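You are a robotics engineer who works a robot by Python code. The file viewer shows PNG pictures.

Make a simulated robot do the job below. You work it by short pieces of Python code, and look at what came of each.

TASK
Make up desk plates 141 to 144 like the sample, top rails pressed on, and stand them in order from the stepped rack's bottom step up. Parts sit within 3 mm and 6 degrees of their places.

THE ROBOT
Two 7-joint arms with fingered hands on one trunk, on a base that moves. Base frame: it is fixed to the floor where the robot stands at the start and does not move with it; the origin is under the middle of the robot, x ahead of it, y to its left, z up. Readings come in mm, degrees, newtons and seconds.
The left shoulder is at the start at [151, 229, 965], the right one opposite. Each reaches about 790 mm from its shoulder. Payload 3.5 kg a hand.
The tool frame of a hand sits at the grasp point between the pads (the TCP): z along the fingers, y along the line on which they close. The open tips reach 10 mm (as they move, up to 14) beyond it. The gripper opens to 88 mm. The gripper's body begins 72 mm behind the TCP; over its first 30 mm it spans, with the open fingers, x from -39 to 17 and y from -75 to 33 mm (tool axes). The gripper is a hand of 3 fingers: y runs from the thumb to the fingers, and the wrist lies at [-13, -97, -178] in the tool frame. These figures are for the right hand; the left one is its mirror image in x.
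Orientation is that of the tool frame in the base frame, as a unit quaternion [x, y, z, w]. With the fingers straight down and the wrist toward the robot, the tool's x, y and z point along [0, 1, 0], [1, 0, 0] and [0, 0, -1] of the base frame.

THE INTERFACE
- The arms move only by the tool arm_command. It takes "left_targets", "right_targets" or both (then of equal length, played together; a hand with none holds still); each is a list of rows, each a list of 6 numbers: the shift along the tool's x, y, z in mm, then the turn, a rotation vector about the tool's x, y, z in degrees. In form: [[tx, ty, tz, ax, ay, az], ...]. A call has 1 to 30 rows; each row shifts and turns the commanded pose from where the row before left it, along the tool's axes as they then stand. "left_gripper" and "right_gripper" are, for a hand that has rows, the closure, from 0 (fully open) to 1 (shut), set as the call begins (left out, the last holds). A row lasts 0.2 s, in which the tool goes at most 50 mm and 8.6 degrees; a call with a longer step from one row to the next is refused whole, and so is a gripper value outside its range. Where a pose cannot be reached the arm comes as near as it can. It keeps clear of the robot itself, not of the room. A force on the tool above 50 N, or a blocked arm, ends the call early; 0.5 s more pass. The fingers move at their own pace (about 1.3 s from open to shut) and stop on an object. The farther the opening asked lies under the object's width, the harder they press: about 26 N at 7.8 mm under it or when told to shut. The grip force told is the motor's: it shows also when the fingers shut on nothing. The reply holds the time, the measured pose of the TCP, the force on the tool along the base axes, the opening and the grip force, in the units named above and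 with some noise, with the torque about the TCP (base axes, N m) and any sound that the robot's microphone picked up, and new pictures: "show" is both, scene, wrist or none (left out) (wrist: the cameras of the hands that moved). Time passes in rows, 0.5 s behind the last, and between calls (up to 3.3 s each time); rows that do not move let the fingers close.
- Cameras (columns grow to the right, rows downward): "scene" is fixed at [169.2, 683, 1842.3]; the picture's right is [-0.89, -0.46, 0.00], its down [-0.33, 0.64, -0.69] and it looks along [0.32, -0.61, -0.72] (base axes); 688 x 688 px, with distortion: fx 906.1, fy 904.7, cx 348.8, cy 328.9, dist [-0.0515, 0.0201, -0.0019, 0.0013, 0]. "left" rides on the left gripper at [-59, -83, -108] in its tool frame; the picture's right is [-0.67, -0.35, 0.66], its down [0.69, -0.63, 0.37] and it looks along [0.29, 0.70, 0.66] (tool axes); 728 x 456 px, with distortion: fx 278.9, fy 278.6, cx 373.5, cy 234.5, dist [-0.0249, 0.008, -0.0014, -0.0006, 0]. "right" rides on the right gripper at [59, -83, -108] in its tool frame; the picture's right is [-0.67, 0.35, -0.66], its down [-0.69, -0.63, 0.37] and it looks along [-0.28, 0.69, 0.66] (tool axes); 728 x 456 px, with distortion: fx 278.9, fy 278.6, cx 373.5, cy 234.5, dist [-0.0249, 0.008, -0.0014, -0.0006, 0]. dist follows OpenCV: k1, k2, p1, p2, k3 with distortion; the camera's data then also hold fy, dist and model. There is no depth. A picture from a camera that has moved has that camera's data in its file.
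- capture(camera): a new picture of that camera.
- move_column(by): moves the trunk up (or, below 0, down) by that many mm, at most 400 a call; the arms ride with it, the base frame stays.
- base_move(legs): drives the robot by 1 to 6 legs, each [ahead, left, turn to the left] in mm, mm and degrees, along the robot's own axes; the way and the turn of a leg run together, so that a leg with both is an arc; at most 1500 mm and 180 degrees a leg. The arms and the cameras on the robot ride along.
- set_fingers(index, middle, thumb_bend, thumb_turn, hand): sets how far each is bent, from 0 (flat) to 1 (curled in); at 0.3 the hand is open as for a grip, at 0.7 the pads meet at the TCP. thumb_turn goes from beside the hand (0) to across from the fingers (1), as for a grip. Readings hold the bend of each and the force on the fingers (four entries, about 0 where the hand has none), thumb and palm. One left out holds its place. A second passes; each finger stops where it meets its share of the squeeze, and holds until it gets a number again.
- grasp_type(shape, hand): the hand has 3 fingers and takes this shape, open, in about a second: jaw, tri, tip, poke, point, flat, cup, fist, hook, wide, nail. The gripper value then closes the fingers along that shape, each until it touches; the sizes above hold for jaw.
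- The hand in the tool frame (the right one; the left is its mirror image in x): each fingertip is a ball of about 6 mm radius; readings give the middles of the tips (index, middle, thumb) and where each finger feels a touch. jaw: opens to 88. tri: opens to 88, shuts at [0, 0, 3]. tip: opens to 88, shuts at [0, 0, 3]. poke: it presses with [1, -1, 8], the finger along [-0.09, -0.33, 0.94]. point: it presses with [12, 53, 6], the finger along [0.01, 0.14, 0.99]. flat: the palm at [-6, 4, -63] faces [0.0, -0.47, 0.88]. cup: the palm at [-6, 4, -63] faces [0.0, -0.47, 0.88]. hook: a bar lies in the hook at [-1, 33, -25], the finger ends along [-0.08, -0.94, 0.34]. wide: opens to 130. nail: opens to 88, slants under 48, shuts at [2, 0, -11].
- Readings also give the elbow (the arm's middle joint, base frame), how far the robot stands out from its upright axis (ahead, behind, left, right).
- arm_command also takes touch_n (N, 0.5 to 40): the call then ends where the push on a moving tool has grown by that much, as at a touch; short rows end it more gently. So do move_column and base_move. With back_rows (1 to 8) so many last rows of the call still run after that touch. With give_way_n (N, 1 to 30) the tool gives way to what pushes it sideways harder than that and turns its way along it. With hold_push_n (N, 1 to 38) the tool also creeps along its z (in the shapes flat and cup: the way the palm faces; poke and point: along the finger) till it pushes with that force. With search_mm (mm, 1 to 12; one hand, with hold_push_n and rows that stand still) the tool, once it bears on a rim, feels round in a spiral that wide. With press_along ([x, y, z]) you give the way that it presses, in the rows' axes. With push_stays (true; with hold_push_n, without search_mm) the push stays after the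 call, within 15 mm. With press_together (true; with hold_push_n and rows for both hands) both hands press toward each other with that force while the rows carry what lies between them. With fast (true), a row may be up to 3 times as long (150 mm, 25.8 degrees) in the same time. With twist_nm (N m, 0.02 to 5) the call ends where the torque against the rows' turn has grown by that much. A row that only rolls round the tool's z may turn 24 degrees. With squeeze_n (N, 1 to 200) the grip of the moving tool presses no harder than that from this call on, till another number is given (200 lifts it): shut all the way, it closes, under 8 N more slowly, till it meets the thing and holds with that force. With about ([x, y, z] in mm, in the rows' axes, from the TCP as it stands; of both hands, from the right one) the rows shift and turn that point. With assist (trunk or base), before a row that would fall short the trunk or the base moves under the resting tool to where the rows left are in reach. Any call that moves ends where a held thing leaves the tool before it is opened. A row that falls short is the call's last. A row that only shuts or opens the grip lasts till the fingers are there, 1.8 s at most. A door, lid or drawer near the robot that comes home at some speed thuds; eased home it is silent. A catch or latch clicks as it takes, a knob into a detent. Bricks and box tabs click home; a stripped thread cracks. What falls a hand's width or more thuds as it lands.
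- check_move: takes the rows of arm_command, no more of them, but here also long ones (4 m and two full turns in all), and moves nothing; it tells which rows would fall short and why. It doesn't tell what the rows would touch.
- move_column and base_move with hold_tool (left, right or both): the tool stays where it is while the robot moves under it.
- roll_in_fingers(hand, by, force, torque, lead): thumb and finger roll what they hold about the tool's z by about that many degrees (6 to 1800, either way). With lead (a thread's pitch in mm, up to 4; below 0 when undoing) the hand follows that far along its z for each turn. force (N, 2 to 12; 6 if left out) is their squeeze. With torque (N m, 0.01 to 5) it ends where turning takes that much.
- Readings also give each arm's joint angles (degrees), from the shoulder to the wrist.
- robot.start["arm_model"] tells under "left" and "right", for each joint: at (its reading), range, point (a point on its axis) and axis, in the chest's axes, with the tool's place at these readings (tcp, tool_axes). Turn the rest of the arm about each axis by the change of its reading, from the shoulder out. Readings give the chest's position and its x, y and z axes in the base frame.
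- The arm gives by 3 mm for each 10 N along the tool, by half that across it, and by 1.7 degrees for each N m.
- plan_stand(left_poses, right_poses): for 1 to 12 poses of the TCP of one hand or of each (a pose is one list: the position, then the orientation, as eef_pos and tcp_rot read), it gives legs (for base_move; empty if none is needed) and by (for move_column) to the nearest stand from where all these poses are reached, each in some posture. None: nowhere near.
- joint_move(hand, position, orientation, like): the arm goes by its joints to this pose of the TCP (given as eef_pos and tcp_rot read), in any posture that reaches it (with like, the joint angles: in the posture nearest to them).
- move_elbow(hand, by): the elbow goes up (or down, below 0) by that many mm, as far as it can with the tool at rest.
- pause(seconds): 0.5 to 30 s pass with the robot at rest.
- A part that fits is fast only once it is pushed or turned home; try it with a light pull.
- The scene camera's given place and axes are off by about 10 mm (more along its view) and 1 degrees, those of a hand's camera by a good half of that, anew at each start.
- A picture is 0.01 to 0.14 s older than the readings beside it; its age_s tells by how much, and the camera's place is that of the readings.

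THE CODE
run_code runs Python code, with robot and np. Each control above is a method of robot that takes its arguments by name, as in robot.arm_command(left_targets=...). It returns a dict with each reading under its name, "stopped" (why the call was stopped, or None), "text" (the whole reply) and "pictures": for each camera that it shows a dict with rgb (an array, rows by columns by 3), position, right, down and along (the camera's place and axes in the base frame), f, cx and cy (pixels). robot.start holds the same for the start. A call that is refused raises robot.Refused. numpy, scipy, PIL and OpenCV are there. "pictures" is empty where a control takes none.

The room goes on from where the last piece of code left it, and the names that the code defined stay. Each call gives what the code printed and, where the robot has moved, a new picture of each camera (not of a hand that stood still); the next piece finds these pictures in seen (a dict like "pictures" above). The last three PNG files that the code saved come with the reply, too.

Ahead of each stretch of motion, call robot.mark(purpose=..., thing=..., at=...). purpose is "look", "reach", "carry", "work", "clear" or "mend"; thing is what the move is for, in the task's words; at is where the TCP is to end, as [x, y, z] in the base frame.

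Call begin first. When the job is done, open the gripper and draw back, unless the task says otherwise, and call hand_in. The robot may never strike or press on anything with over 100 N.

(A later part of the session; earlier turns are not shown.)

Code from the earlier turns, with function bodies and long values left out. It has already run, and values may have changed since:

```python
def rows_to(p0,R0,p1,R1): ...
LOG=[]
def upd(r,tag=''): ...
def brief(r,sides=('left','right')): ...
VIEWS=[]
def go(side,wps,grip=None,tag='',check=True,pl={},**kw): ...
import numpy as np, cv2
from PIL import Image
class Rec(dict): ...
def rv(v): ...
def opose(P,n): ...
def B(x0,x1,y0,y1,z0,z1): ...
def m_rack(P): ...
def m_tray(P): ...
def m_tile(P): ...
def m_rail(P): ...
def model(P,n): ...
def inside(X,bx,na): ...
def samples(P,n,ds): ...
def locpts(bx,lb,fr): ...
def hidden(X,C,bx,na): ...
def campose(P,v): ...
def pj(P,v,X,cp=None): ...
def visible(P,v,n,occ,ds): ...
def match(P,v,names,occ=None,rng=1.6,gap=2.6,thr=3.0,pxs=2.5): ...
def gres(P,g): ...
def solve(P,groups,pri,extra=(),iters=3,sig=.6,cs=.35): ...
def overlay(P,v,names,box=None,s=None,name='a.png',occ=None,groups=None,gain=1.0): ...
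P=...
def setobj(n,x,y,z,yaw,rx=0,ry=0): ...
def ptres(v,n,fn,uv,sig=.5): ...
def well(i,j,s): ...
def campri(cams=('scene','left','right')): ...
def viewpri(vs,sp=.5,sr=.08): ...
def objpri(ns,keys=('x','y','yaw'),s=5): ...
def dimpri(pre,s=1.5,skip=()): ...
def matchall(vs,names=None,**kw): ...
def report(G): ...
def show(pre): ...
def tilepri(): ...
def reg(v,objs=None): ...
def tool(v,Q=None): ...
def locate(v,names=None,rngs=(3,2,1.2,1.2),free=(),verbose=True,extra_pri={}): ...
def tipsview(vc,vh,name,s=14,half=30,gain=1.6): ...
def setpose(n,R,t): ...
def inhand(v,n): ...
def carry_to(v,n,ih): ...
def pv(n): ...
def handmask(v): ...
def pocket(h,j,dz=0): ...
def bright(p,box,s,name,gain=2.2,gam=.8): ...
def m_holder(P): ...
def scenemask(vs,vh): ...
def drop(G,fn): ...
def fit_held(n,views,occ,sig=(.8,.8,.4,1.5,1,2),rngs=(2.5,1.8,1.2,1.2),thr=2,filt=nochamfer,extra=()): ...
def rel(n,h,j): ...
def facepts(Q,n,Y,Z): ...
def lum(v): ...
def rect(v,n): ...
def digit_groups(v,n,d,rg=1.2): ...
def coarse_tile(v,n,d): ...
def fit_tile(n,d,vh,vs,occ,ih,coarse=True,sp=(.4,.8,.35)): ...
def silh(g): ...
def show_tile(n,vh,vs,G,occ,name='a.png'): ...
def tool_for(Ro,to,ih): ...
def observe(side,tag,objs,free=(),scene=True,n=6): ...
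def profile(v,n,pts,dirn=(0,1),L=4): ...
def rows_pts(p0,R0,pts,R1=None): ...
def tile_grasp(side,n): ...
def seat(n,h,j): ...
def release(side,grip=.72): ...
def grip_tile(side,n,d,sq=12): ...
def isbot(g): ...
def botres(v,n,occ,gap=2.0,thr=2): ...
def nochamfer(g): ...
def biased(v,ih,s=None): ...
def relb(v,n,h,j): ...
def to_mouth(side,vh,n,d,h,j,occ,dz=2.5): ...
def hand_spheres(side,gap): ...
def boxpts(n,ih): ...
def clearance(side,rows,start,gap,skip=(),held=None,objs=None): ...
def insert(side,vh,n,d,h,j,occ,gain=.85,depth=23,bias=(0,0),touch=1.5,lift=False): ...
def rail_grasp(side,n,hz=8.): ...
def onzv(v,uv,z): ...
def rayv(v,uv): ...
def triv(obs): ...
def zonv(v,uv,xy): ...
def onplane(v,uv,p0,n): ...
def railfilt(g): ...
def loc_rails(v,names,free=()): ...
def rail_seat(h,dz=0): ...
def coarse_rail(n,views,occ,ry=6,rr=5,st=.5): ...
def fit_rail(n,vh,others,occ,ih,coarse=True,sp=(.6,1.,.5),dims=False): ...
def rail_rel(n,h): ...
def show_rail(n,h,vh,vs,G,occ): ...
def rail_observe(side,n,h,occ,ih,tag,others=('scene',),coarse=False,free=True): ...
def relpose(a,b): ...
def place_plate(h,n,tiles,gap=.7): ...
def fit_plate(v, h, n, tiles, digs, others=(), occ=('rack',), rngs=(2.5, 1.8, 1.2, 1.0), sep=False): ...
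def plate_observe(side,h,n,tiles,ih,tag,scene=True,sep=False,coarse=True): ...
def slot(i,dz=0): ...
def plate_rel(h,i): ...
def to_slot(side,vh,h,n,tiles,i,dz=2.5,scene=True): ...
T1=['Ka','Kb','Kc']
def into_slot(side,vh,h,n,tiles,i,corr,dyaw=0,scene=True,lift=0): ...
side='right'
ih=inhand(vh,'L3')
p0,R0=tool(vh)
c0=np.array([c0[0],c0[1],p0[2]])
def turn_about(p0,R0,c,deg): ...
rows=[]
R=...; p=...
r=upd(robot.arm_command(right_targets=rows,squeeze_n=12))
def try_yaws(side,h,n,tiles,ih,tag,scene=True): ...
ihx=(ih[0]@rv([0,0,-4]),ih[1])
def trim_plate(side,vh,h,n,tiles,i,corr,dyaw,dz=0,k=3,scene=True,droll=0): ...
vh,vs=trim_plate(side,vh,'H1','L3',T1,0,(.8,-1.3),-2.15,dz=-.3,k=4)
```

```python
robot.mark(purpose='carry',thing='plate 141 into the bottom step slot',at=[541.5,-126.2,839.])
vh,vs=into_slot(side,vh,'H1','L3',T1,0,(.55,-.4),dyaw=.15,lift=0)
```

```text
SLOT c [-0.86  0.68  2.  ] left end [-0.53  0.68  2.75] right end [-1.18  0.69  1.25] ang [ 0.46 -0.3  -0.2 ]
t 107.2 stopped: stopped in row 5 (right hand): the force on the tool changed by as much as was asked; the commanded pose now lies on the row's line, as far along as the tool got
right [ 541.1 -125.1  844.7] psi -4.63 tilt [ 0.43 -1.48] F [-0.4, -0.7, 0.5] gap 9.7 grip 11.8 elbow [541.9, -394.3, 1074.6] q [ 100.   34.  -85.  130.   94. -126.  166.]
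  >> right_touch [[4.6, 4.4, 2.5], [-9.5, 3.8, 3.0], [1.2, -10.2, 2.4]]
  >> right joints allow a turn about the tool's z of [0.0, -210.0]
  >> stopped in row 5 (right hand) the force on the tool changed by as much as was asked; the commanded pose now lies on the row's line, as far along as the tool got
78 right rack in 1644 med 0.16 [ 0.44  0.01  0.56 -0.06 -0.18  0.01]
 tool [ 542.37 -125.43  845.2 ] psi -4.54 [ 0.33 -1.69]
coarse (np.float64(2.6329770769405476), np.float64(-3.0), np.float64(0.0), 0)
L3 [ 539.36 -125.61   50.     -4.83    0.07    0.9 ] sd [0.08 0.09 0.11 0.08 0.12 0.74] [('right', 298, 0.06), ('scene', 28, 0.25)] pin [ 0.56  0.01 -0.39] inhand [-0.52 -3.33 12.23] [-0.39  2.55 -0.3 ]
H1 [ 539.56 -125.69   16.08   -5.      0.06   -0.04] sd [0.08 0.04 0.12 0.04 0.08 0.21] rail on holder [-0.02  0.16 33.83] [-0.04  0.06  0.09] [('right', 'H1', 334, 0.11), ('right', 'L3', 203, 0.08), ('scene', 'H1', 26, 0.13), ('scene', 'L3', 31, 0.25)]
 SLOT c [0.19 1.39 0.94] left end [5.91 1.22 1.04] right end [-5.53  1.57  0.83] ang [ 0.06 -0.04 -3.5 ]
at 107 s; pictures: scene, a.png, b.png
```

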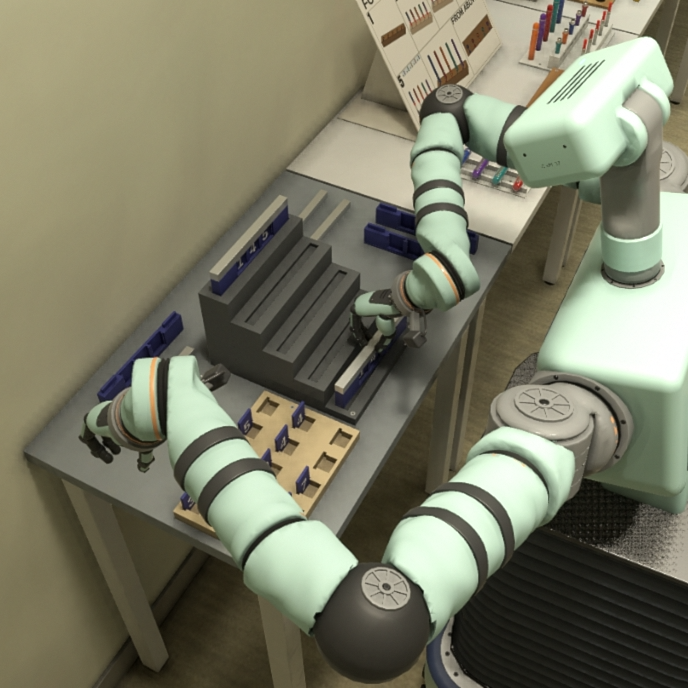

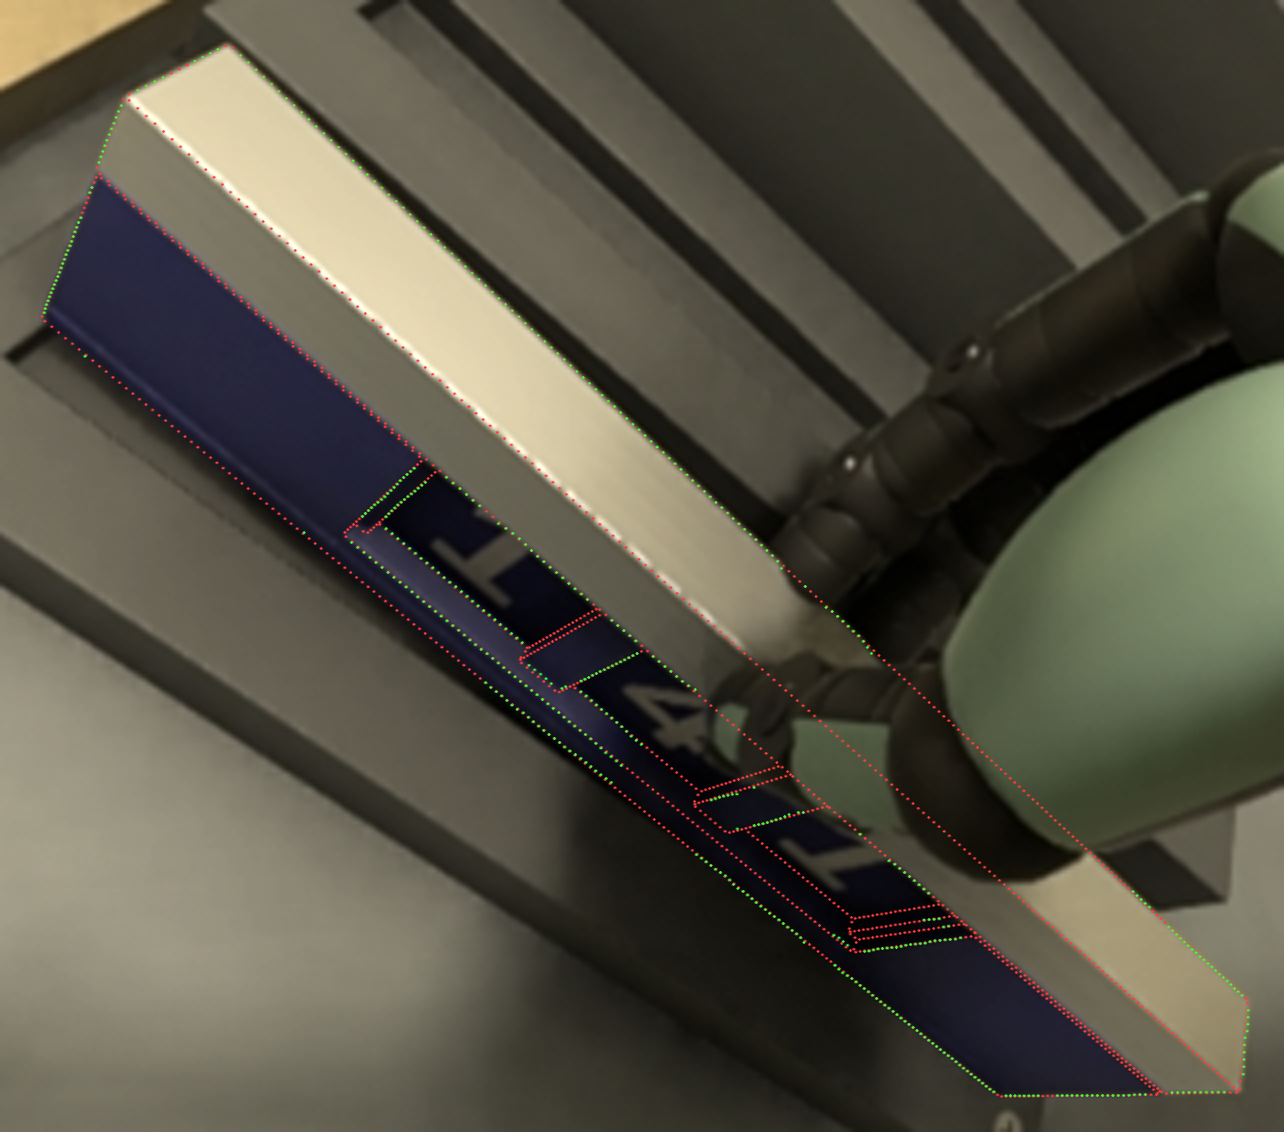

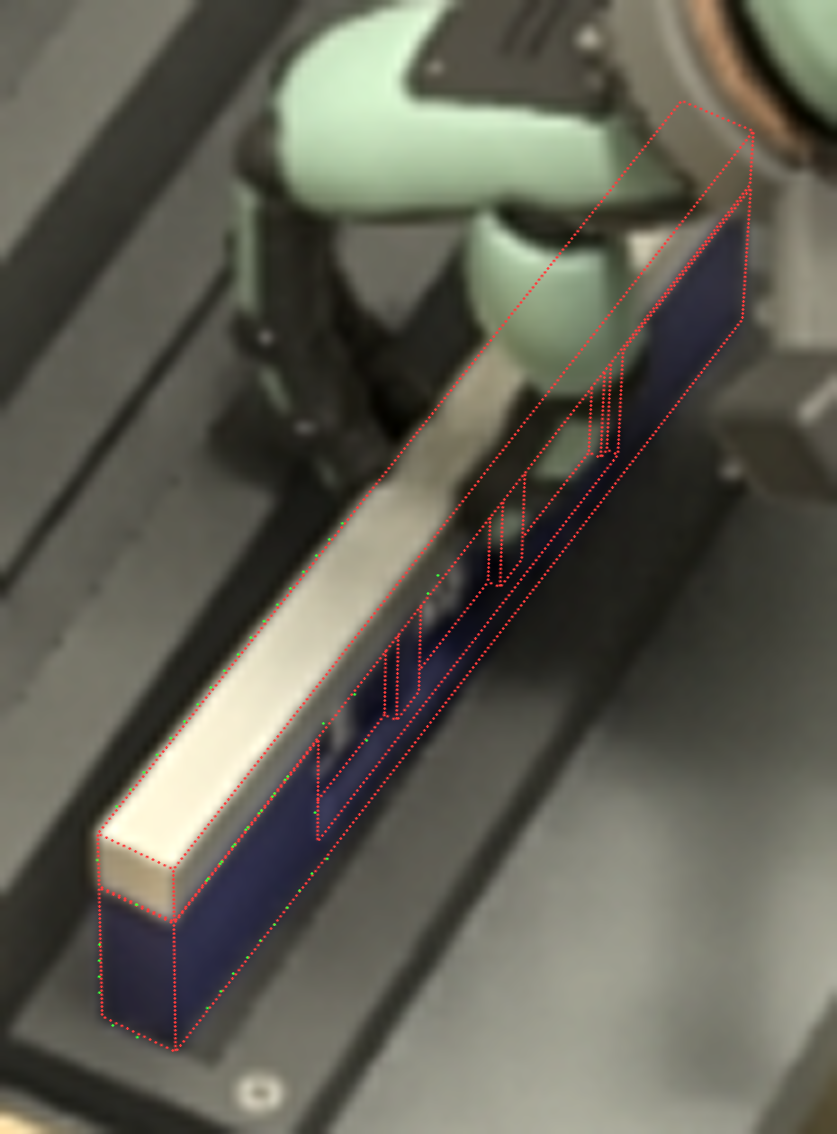

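```python
for tag,r in LOG[-4:]:
    print(r['clock'],np.round(r['right_eef_pos'],1),'gap',r['right_finger_gap'],'tips',np.array(r['right_fingertips']).round(1).tolist(),'ff',r.get('right_finger forces'),r['right_bend'],'F',r['right_force'],r['right_wrist_torque'])
for i,v in enumerate(VIEWS):
    if i>=50: print(i,v['cam'],v['tag'],v['clock'],v.get('age_s'))
print([robot.capture(camera='right')['pictures']['right'].get('age_s') for _ in range(5)],[robot.capture(camera='scene')['pictures']['scene'].get('age_s') for _ in range(5)])
sel=[v for v in VIEWS[50:] if v['cam']=='right']
ims=[]
for v in sel:
    im=cv2.resize(np.clip(v['rgb'][130:430,150:490]*1.6,0,255).astype(np.uint8),None,fx=1.3,fy=1.3,interpolation=cv2.INTER_CUBIC)
    cv2.putText(im,'%s %.1f'%(v['tag'],v['clock']),(5,20),0,.6,(255,0,0),2)
    cv2.line(im,(int((208-150)*1.3),int((143-130)*1.3)),(int((472-150)*1.3),int((362-130)*1.3)),(255,0,0),1)
    ims.append(im)
while len(ims)%4: ims.append(ims[0]*0)
Image.fromarray(np.vstack([np.hstack(ims[i:i+4]) for i in range(0,len(ims),4)])).save('a.png')
```

```text
102.3 [ 541.8 -125.3  844.2] gap 7.4 tips [[4.3, 6.8, 2.3], [-9.1, 6.8, 2.4], [-0.4, -13.5, 2.3]] ff [16.6, 5.6, 0.1, 0.0, 22.3, 0.0] [0.7, 0.7, 0.63, 1.0] F [0.3, 0.4, 0.0] [0.03, 0.02, 0.02]
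104.1 [ 541.  -124.5  847.3] gap 9.1 tips [[6.7, 7.0, 2.8], [-9.1, 9.2, 3.2], [-1.2, -14.2, 2.5]] ff [7.1, 3.1, 0.0, 0.0, 10.2, 0.0] [0.7, 0.67, 0.63, 1.0] F [-0.2, -0.3, -1.5] [0.0, -0.01, 0.04]
105.6 [ 540.1 -124.8  847.1] gap 9.7 tips [[5.0, 7.4, 3.2], [-9.1, 9.2, 3.2], [0.5, -13.9, 1.8]] ff [7.2, 2.8, 0.0, 0.0, 9.9, 0.0] [0.7, 0.67, 0.63, 1.0] F [-0.6, -0.2, -0.6] [-0.01, 0.02, 0.0]
107.2 [ 541.1 -125.1  844.7] gap 9.7 tips [[5.0, 7.4, 3.2], [-9.1, 9.2, 3.2], [0.7, -12.8, 2.0]] ff [8.2, 2.1, 0.0, 0.0, 10.3, 0.1] [0.69, 0.68, 0.63, 1.0] F [-0.4, -0.7, 0.5] [-0.01, -0.01, 0.0]
50 right rail hover 82.7 0.033
51 scene rail hover 82.7 0.102
52 right rail mouth 83.8 0.047
53 scene rail mouth 83.8 0.083
54 right rail mouth2 84.4 0.032
55 scene rail mouth2 84.4 0.101
56 right rail down 87.7 0.049
57 scene rail down 87.7 0.051
58 right rail pressed 89.8 0.038
59 scene rail pressed 89.8 0.074
60 right pull 91.3 0.024
61 scene pull 91.3 0.06
62 right rack hover 96.2 0.052
63 scene rack hover 96.2 0.088
64 right rack mouth 97.3 0.021
65 scene rack mouth 97.3 0.091
66 right rack in 99.3 0.021
67 scene rack in 99.3 0.057
68 right rack mouth 100.8 0.032
69 scene rack mouth 100.8 0.068
70 right set down 102.3 0.031
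71 scene set down 102.3 0.1
72 right rim again 102.3 0.031
73 scene rim again 102.3 0.1
74 right rim 12N 104.1 0.03
75 scene rim 12N 104.1 0.099
76 right rack trim 105.6 0.047
77 scene rack trim 105.6 0.083
78 right rack in 107.2 0.042
79 scene rack in 107.2 0.078
[0.042, 0.042, 0.042, 0.042, 0.042] [0.078, 0.078, 0.078, 0.078, 0.078]
at 107 s; pictures: a.png
```

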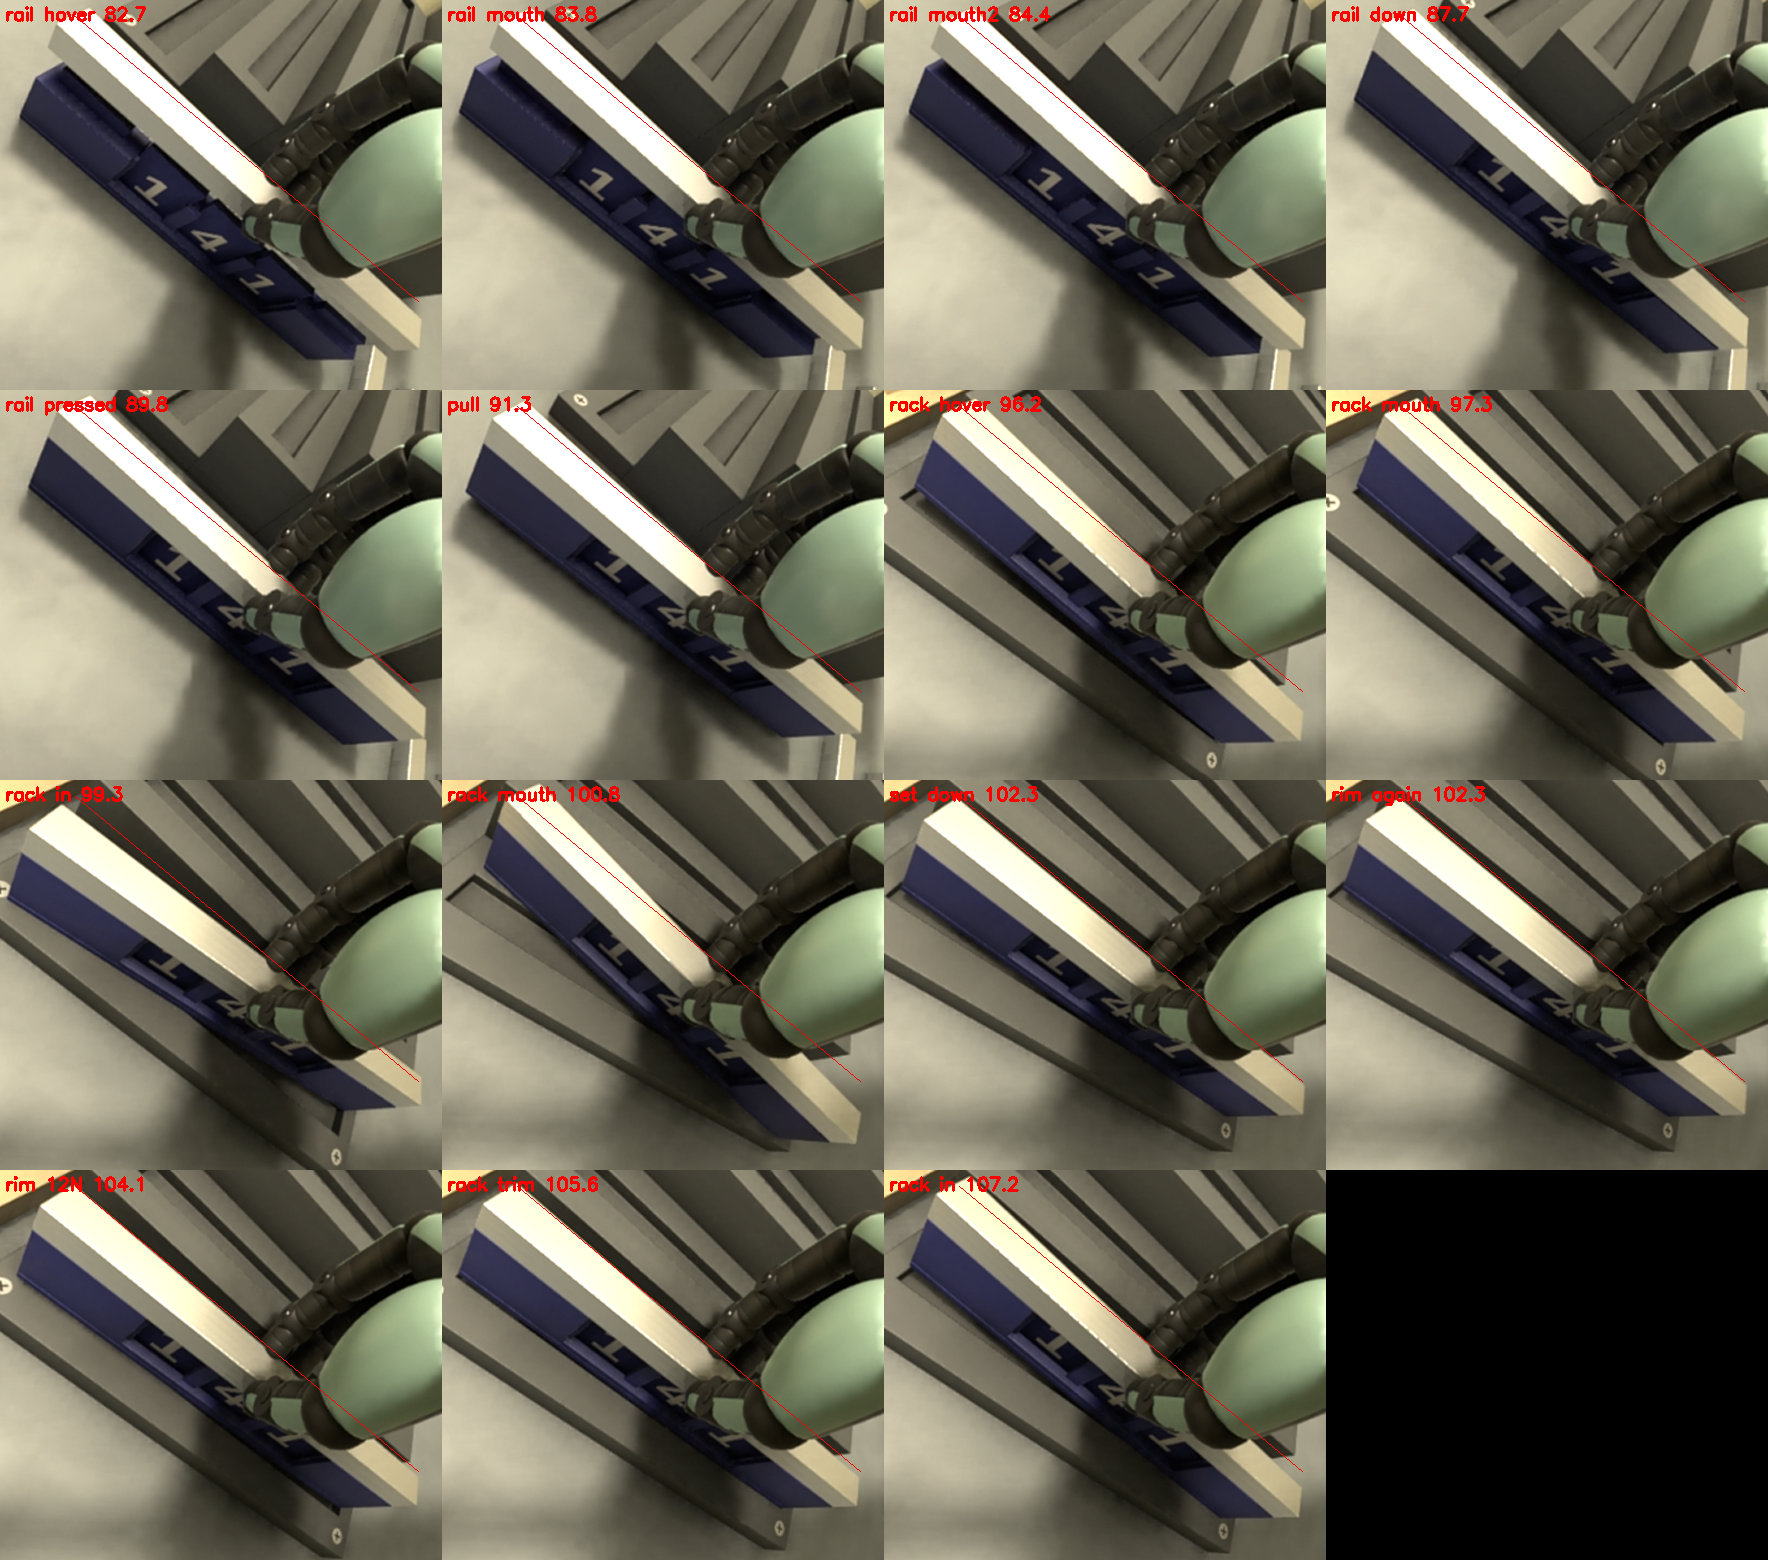

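```python
plate_rel('Hs',4)
robot.mark(purpose='mend',thing='plate 141: twist it into the bottom slot',at=[542.,-126.7,839.])
ih=inhand(vh,'L3'); p0,R0=tool(vh); pk,Rk=slot(0); c0=opose(P,'H1')[1]
rows=[]; p,R=p0,R0
for yaw,fy in((.5,.25),(1.2,.5),(1.9,.75),(2.5,1),(3.0,1),(3.5,1),(4.0,1),(4.5,1),(5.0,1),(5.,1),(5.,1)):
    Rz=rv([0,0,yaw]); p1=c0+Rz@(p0-c0)+Rk@np.array([0,-1.1*fy,0]); R1=Rz@R0
    rows.append([float(a) for a in rows_to(p,R,p1,R1)]); p,R=p1,R1
r=upd(robot.arm_command(right_targets=rows,hold_push_n=2)); brief(r,[side]); print(r['right_fingertips'],r['right_finger forces'],r['right_wrist_torque'])
vh,vs=plate_observe(side,'H1','L3',T1,ih,'twist'); plate_rel('H1',0)
```

```text
SLOT c [ 0.91  0.35 -8.3 ] left end [ 1.62  0.34 -8.3 ] right end [ 0.19  0.35 -8.3 ] ang [ 0.    0.   -0.44]
t 109.5 stopped: None
right [ 541.7 -126.8  844.3] psi 0.64 tilt [ 0.41 -1.7 ] F [0.2, 0.3, -0.4] gap 9.3 grip 12.0 elbow [538.4, -409.0, 1062.2] q [  98.   36.  -84.  132.   89. -123.  159.]
  >> left_mean force [-0.21, 0.31, 0.12]
  >> right_mean force [-0.74, 0.26, -0.78]
  >> right_touch [[5.4, 5.3, 3.2], [-8.6, 4.3, 3.4], [0.4, -8.9, 2.7]]
  >> right joints allow a turn about the tool's z of [10.0, -200.0]
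[[5.0, 7.4, 3.2], [-9.1, 9.2, 3.2], [0.4, -13.2, 2.0]] [8.4, 2.2, 0.0, 0.0, 10.7, 0.0] [0.01, 0.0, -0.08]
80 right twist 1635 med 0.17 [ 0.    0.54 -0.14 -0.03 -0.1  -0.02]
 tool [ 542.55 -127.01  844.49] psi 0.61 [ 0.36 -1.77]
coarse (np.float64(2.6008068650345737), np.float64(-1.0), np.float64(0.0), 0)
L3 [ 539.51 -127.55   49.09   -0.93   -0.04    2.15] sd [0.09 0.09 0.11 0.08 0.11 0.87] [('right', 305, 0.06), ('scene', 36, 0.16)] pin [-0.13  0.06  0.1 ] inhand [-0.57 -3.43 12.41] [-0.38  3.92 -1.55]
H1 [ 539.45 -127.74   15.24   -0.97   -0.04    0.49] sd [0.09 0.04 0.13 0.04 0.09 0.23] rail on holder [-0.05  0.17 33.83] [-0.01  0.11  0.02] [('right', 'H1', 313, 0.14), ('right', 'L3', 205, 0.08), ('scene', 'H1', 26, 0.13), ('scene', 'L3', 29, 0.21)]
 SLOT c [ 0.13 -0.66  0.1 ] left end [-0.72 -0.66  0.04] right end [ 0.98 -0.65  0.16] ang [-0.04  0.49  0.52]
at 110 s; pictures: scene, right, a.png, b.png
```

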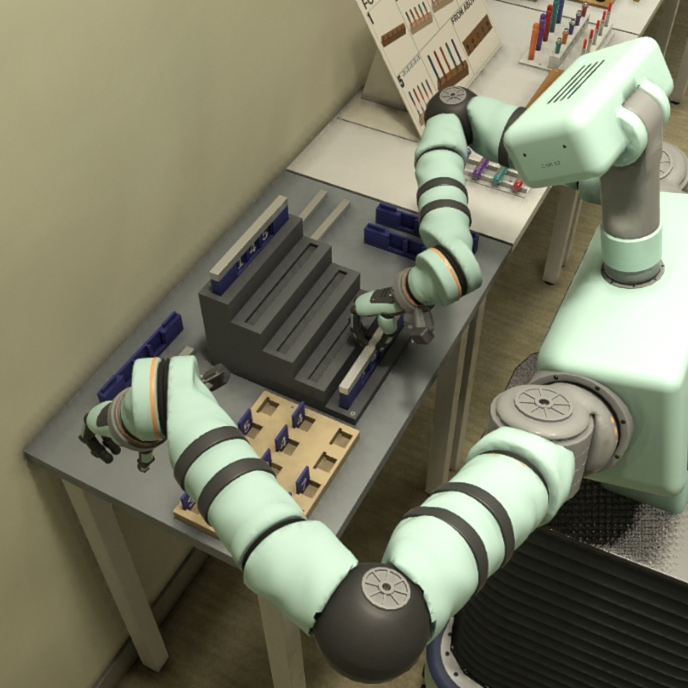

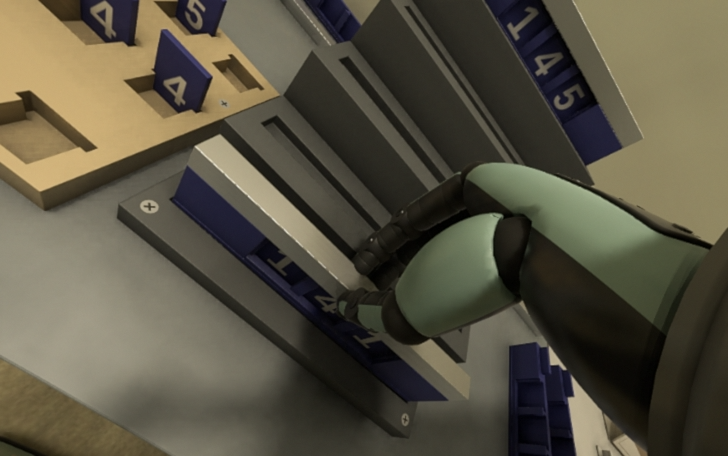

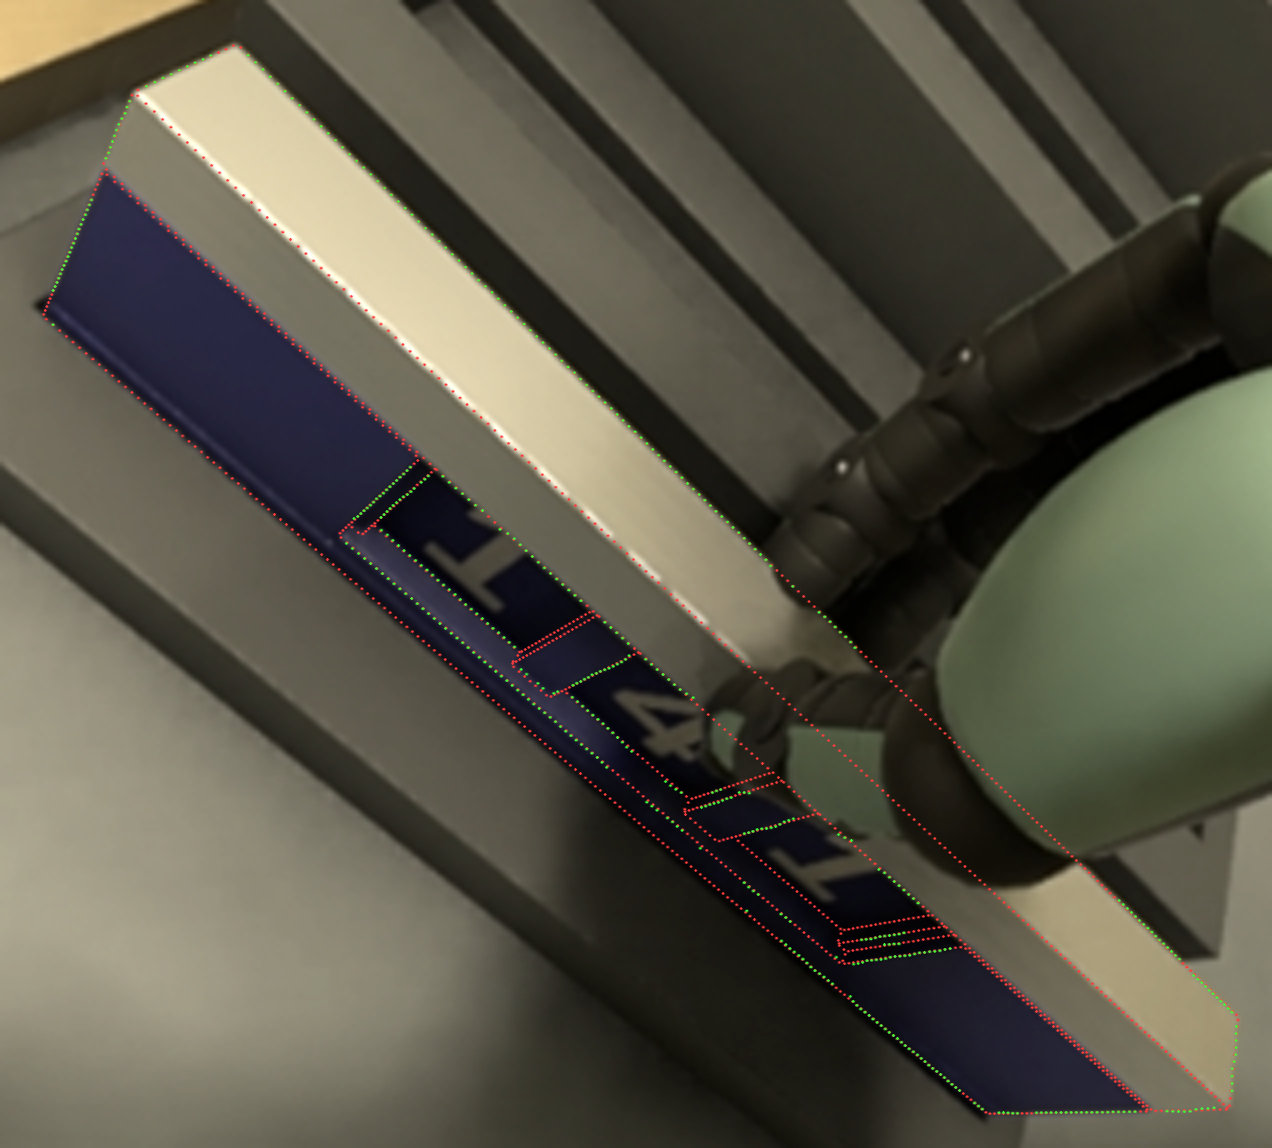

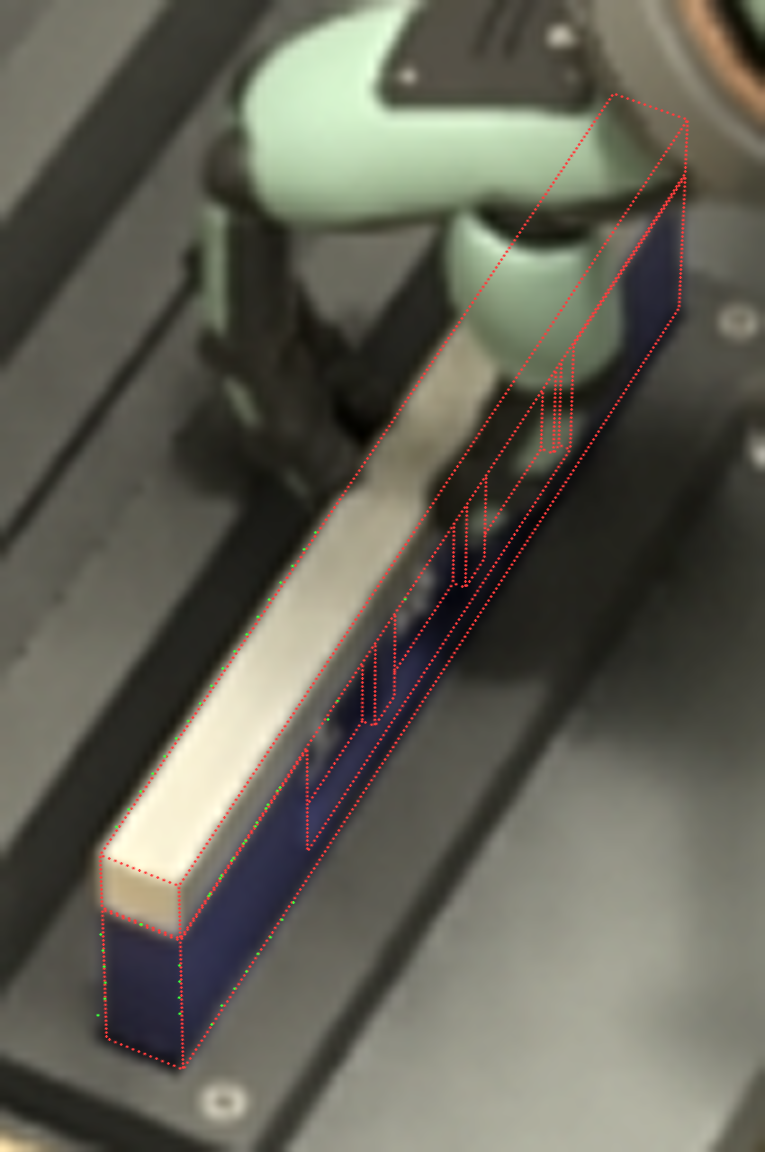

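```python
robot.mark(purpose='carry',thing='plate 141 down into the bottom slot',at=[542.5,-126.8,836.5])
ih=inhand(vh,'L3'); p0,R0=tool(vh); c0=opose(P,'H1')[1]
rows=[]; p,R=p0,R0
for yaw,z in((0,-.8),(-.3,-1.8),(-.6,-3),(-.9,-4.2),(-1,-5.2),(-1,-6.2),(-1,-7.2),(-1,-8.2),(-1,-9.2),(-1,-10.2),(-1,-11.2)):
    Rz=rv([0,0,yaw]); p1=c0+Rz@(p0-c0)+[0,0,z]; R1=Rz@R0
    rows.append([float(a) for a in rows_to(p,R,p1,R1)]); p,R=p1,R1
r=upd(robot.arm_command(right_targets=rows,touch_n=3)); brief(r,[side]); print(r['right_fingertips'],r['right_finger forces'],r['right_wrist_torque'])
vh,vs=plate_observe(side,'H1','L3',T1,ih,'seated'); plate_rel('H1',0)
```

```text
t 111.2 stopped: stopped in row 5 (right hand): the force on the tool changed by as much as was asked; the commanded pose now lies on the row's line, as far along as the tool got
right [ 541.3 -126.   841.4] psi -0.01 tilt [ 0.49 -1.94] F [-0.5, -0.9, 0.3] gap 9.3 grip 12.1 elbow [538.9, -404.9, 1063.2] q [  98.   35.  -84.  131.   89. -124.  160.]
  >> right_touch [[5.4, 5.1, 2.4], [-9.9, 3.5, 3.2], [0.0, -9.3, 1.7]]
  >> right joints allow a turn about the tool's z of [10.0, -340.0]
  >> stopped in row 5 (right hand) the force on the tool changed by as much as was asked; the commanded pose now lies on the row's line, as far along as the tool got
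[[5.0, 7.4, 3.2], [-9.1, 9.2, 3.2], [0.4, -13.2, 2.0]] [8.2, 2.5, 0.0, 0.0, 10.9, 0.0] [0.0, 0.0, -0.03]
82 right seated 1676 med 0.18 [-0.03  0.04  0.55 -0.02 -0.18  0.03]
 tool [ 542.26 -126.4   841.58] psi 0.07 [ 0.48 -2.12]
coarse (np.float64(2.5677726605315017), np.float64(0.5), np.float64(-2.5), 0)
L3 [ 539.36 -127.86   46.48   -0.98   -2.2     1.09] sd [0.08 0.11 0.11 0.1  0.12 0.87] [('right', 303, 0.06), ('scene', 22, 0.15)] pin [-0.66  0.01 -0.34] inhand [-1.56 -3.35 12.09] [-2.69  3.23 -1.02]
H1 [ 539.5  -129.25   12.63   -0.99   -2.08    0.09] sd [0.1  0.05 0.14 0.04 0.1  0.25] rail on holder [-0.1   0.12 33.88] [-0.06 -0.01  0.06] [('right', 'H1', 326, 0.13), ('right', 'L3', 203, 0.07), ('scene', 'H1', 17, 0.16), ('scene', 'L3', 11, 0.09)]
 SLOT c [ 0.22 -2.17 -2.51] left end [-0.61 -2.23 -5.91] right end [ 1.05 -2.1   0.89] ang [-2.08  0.08  0.51]
at 111 s; pictures: scene, a.png, b.png
```

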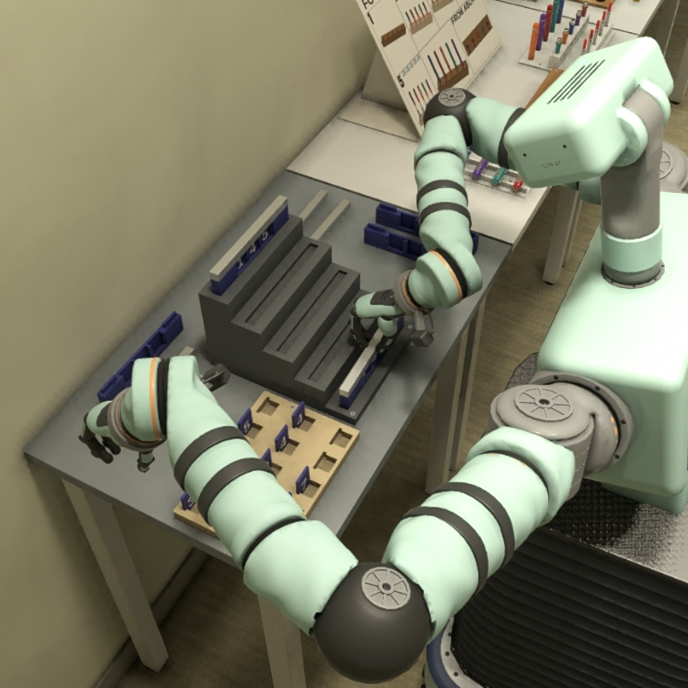

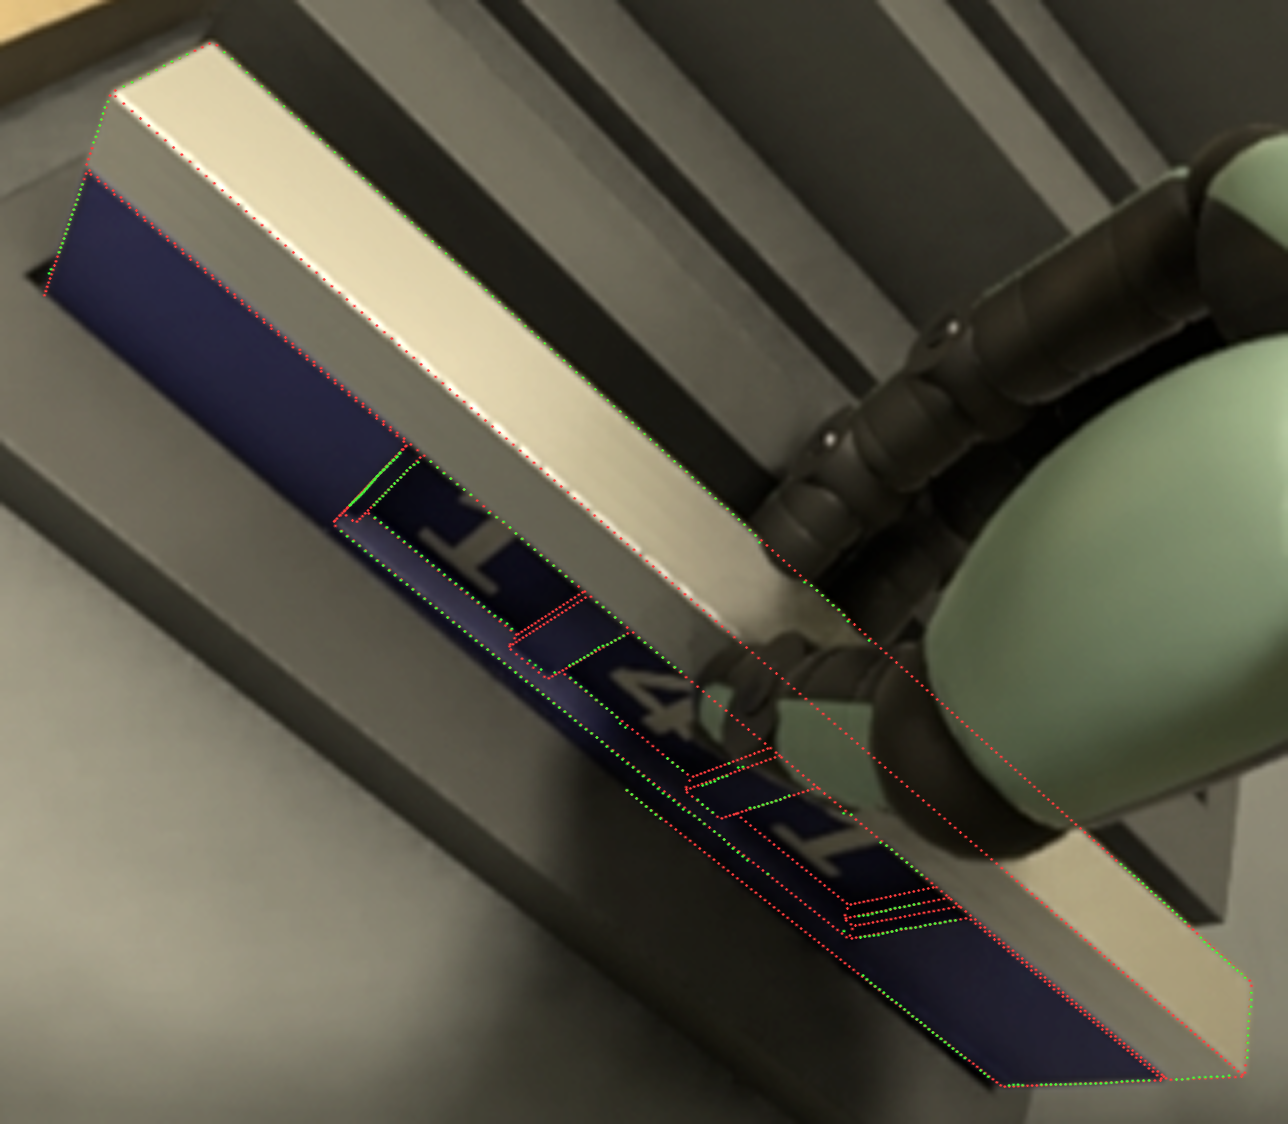

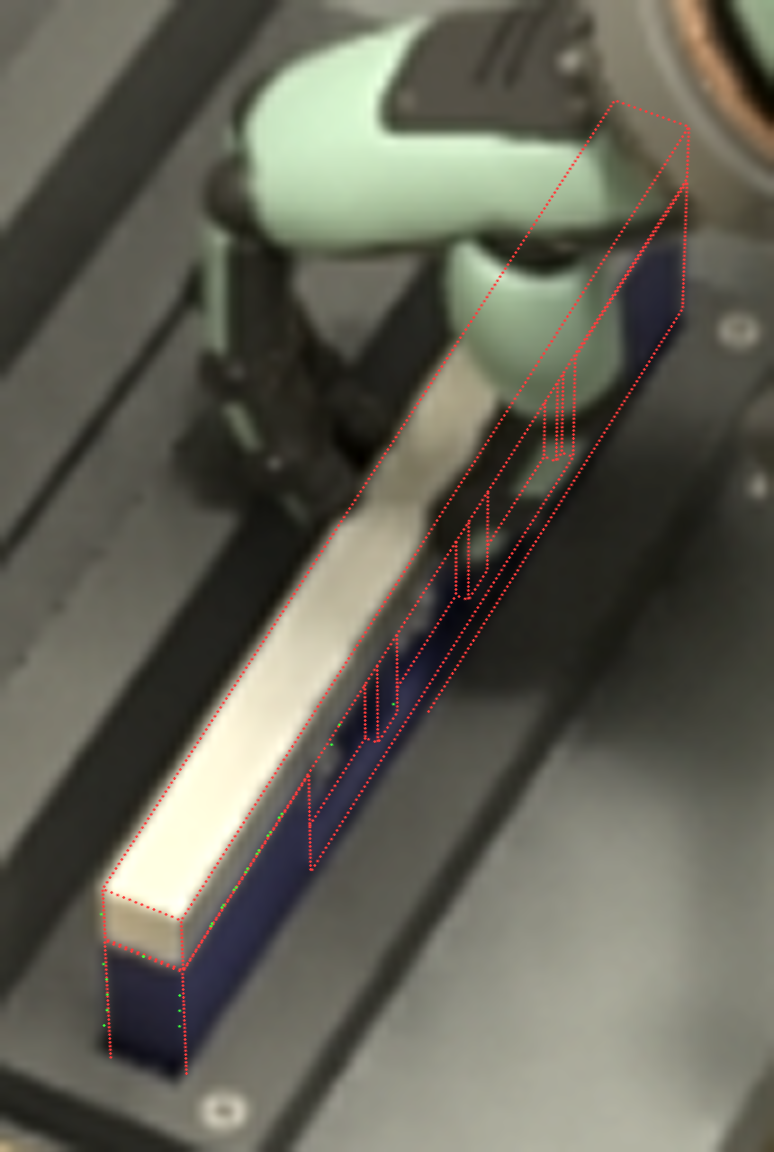

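```python
robot.mark(purpose='mend',thing='plate 141: right end off the slot end wall',at=[542.2,-124.6,837.5])
ih=inhand(vh,'L3'); p0,R0=tool(vh)
pts=[p0+[0,y,z] for y,z in((.6,0),(1.3,0),(2,0),(2.5,-.1),(2.6,-.6),(2.4,-1.4),(2.1,-2.2),(1.8,-3),(1.6,-3.8),(1.5,-4.6),(1.5,-5.4),(1.5,-6.2))]
r=upd(robot.arm_command(right_targets=rows_pts(p0,R0,pts,rv([0,0,-.4])@R0),touch_n=4)); brief(r,[side]); print(r['right_fingertips'],r['right_finger forces'],r['right_wrist_torque'])
ihx=(ih[0]@rv([1.5,0,0]),ih[1])
vh,vs=plate_observe(side,'H1','L3',T1,ihx,'seated'); plate_rel('H1',0)
```

```text
t 114.0 stopped: stopped in row 12 (right hand): the force on the tool changed by as much as was asked; the commanded pose now lies on the row's line, as far along as the tool got
right [ 542.6 -124.2  837.7] psi -0.50 tilt [ 0.8  -1.62] F [0.0, -1.8, 0.0] gap 9.1 grip 12.4 elbow [540.3, -403.8, 1061.3] q [  97.   35.  -84.  131.   88. -123.  160.]
  >> right_touch [[3.4, 4.1, 3.0], [-8.8, 3.3, 1.9], [0.1, -10.1, 3.1]]
  >> right joints allow a turn about the tool's z of [10.0, -340.0]
  >> stopped in row 12 (right hand) the force on the tool changed by as much as was asked; the commanded pose now lies on the row's line, as far along as the tool got
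[[4.3, 8.3, 2.7], [-9.1, 9.2, 3.2], [0.5, -14.1, 1.7]] [7.7, 1.8, 0.0, 0.0, 9.9, 0.0] [0.04, 0.03, 0.03]
84 right seated 1660 med 0.17 [-0.71  0.44  0.91  0.07 -0.16  0.02]
 tool [ 542.52 -124.76  838.21] psi -0.48 [ 0.87 -1.85]
coarse (np.float64(2.5827355577649325), np.float64(0.5), np.float64(0.5), -0.6)
L3 [ 539.31 -126.32   42.98   -1.04   -0.04    1.26] sd [0.08 0.1  0.12 0.09 0.12 0.88] [('right', 308, 0.05), ('scene', 24, 0.2)] pin [-0.2  -0.23  0.13] inhand [-1.77 -3.59 12.21] [-0.92  3.09 -0.58]
H1 [ 540.57 -126.47   10.89   -1.05    0.11   -2.55] sd [0.08 0.06 0.14 0.05 0.12 0.14] rail on holder [-0.1  -0.19 33.08] [-0.06  0.01  0.07] [('right', 'H1', 257, 0.14), ('right', 'L3', 238, 0.06), ('scene', 'H1', 16, 0.21), ('scene', 'L3', 10, 0.29)]
 SLOT c [ 1.22  0.64 -4.24] left end [ 0.49  0.64 -4.07] right end [ 1.95  0.64 -4.42] ang [ 0.12 -2.55  0.44]
at 114 s; pictures: scene, right, a.png, b.png
```

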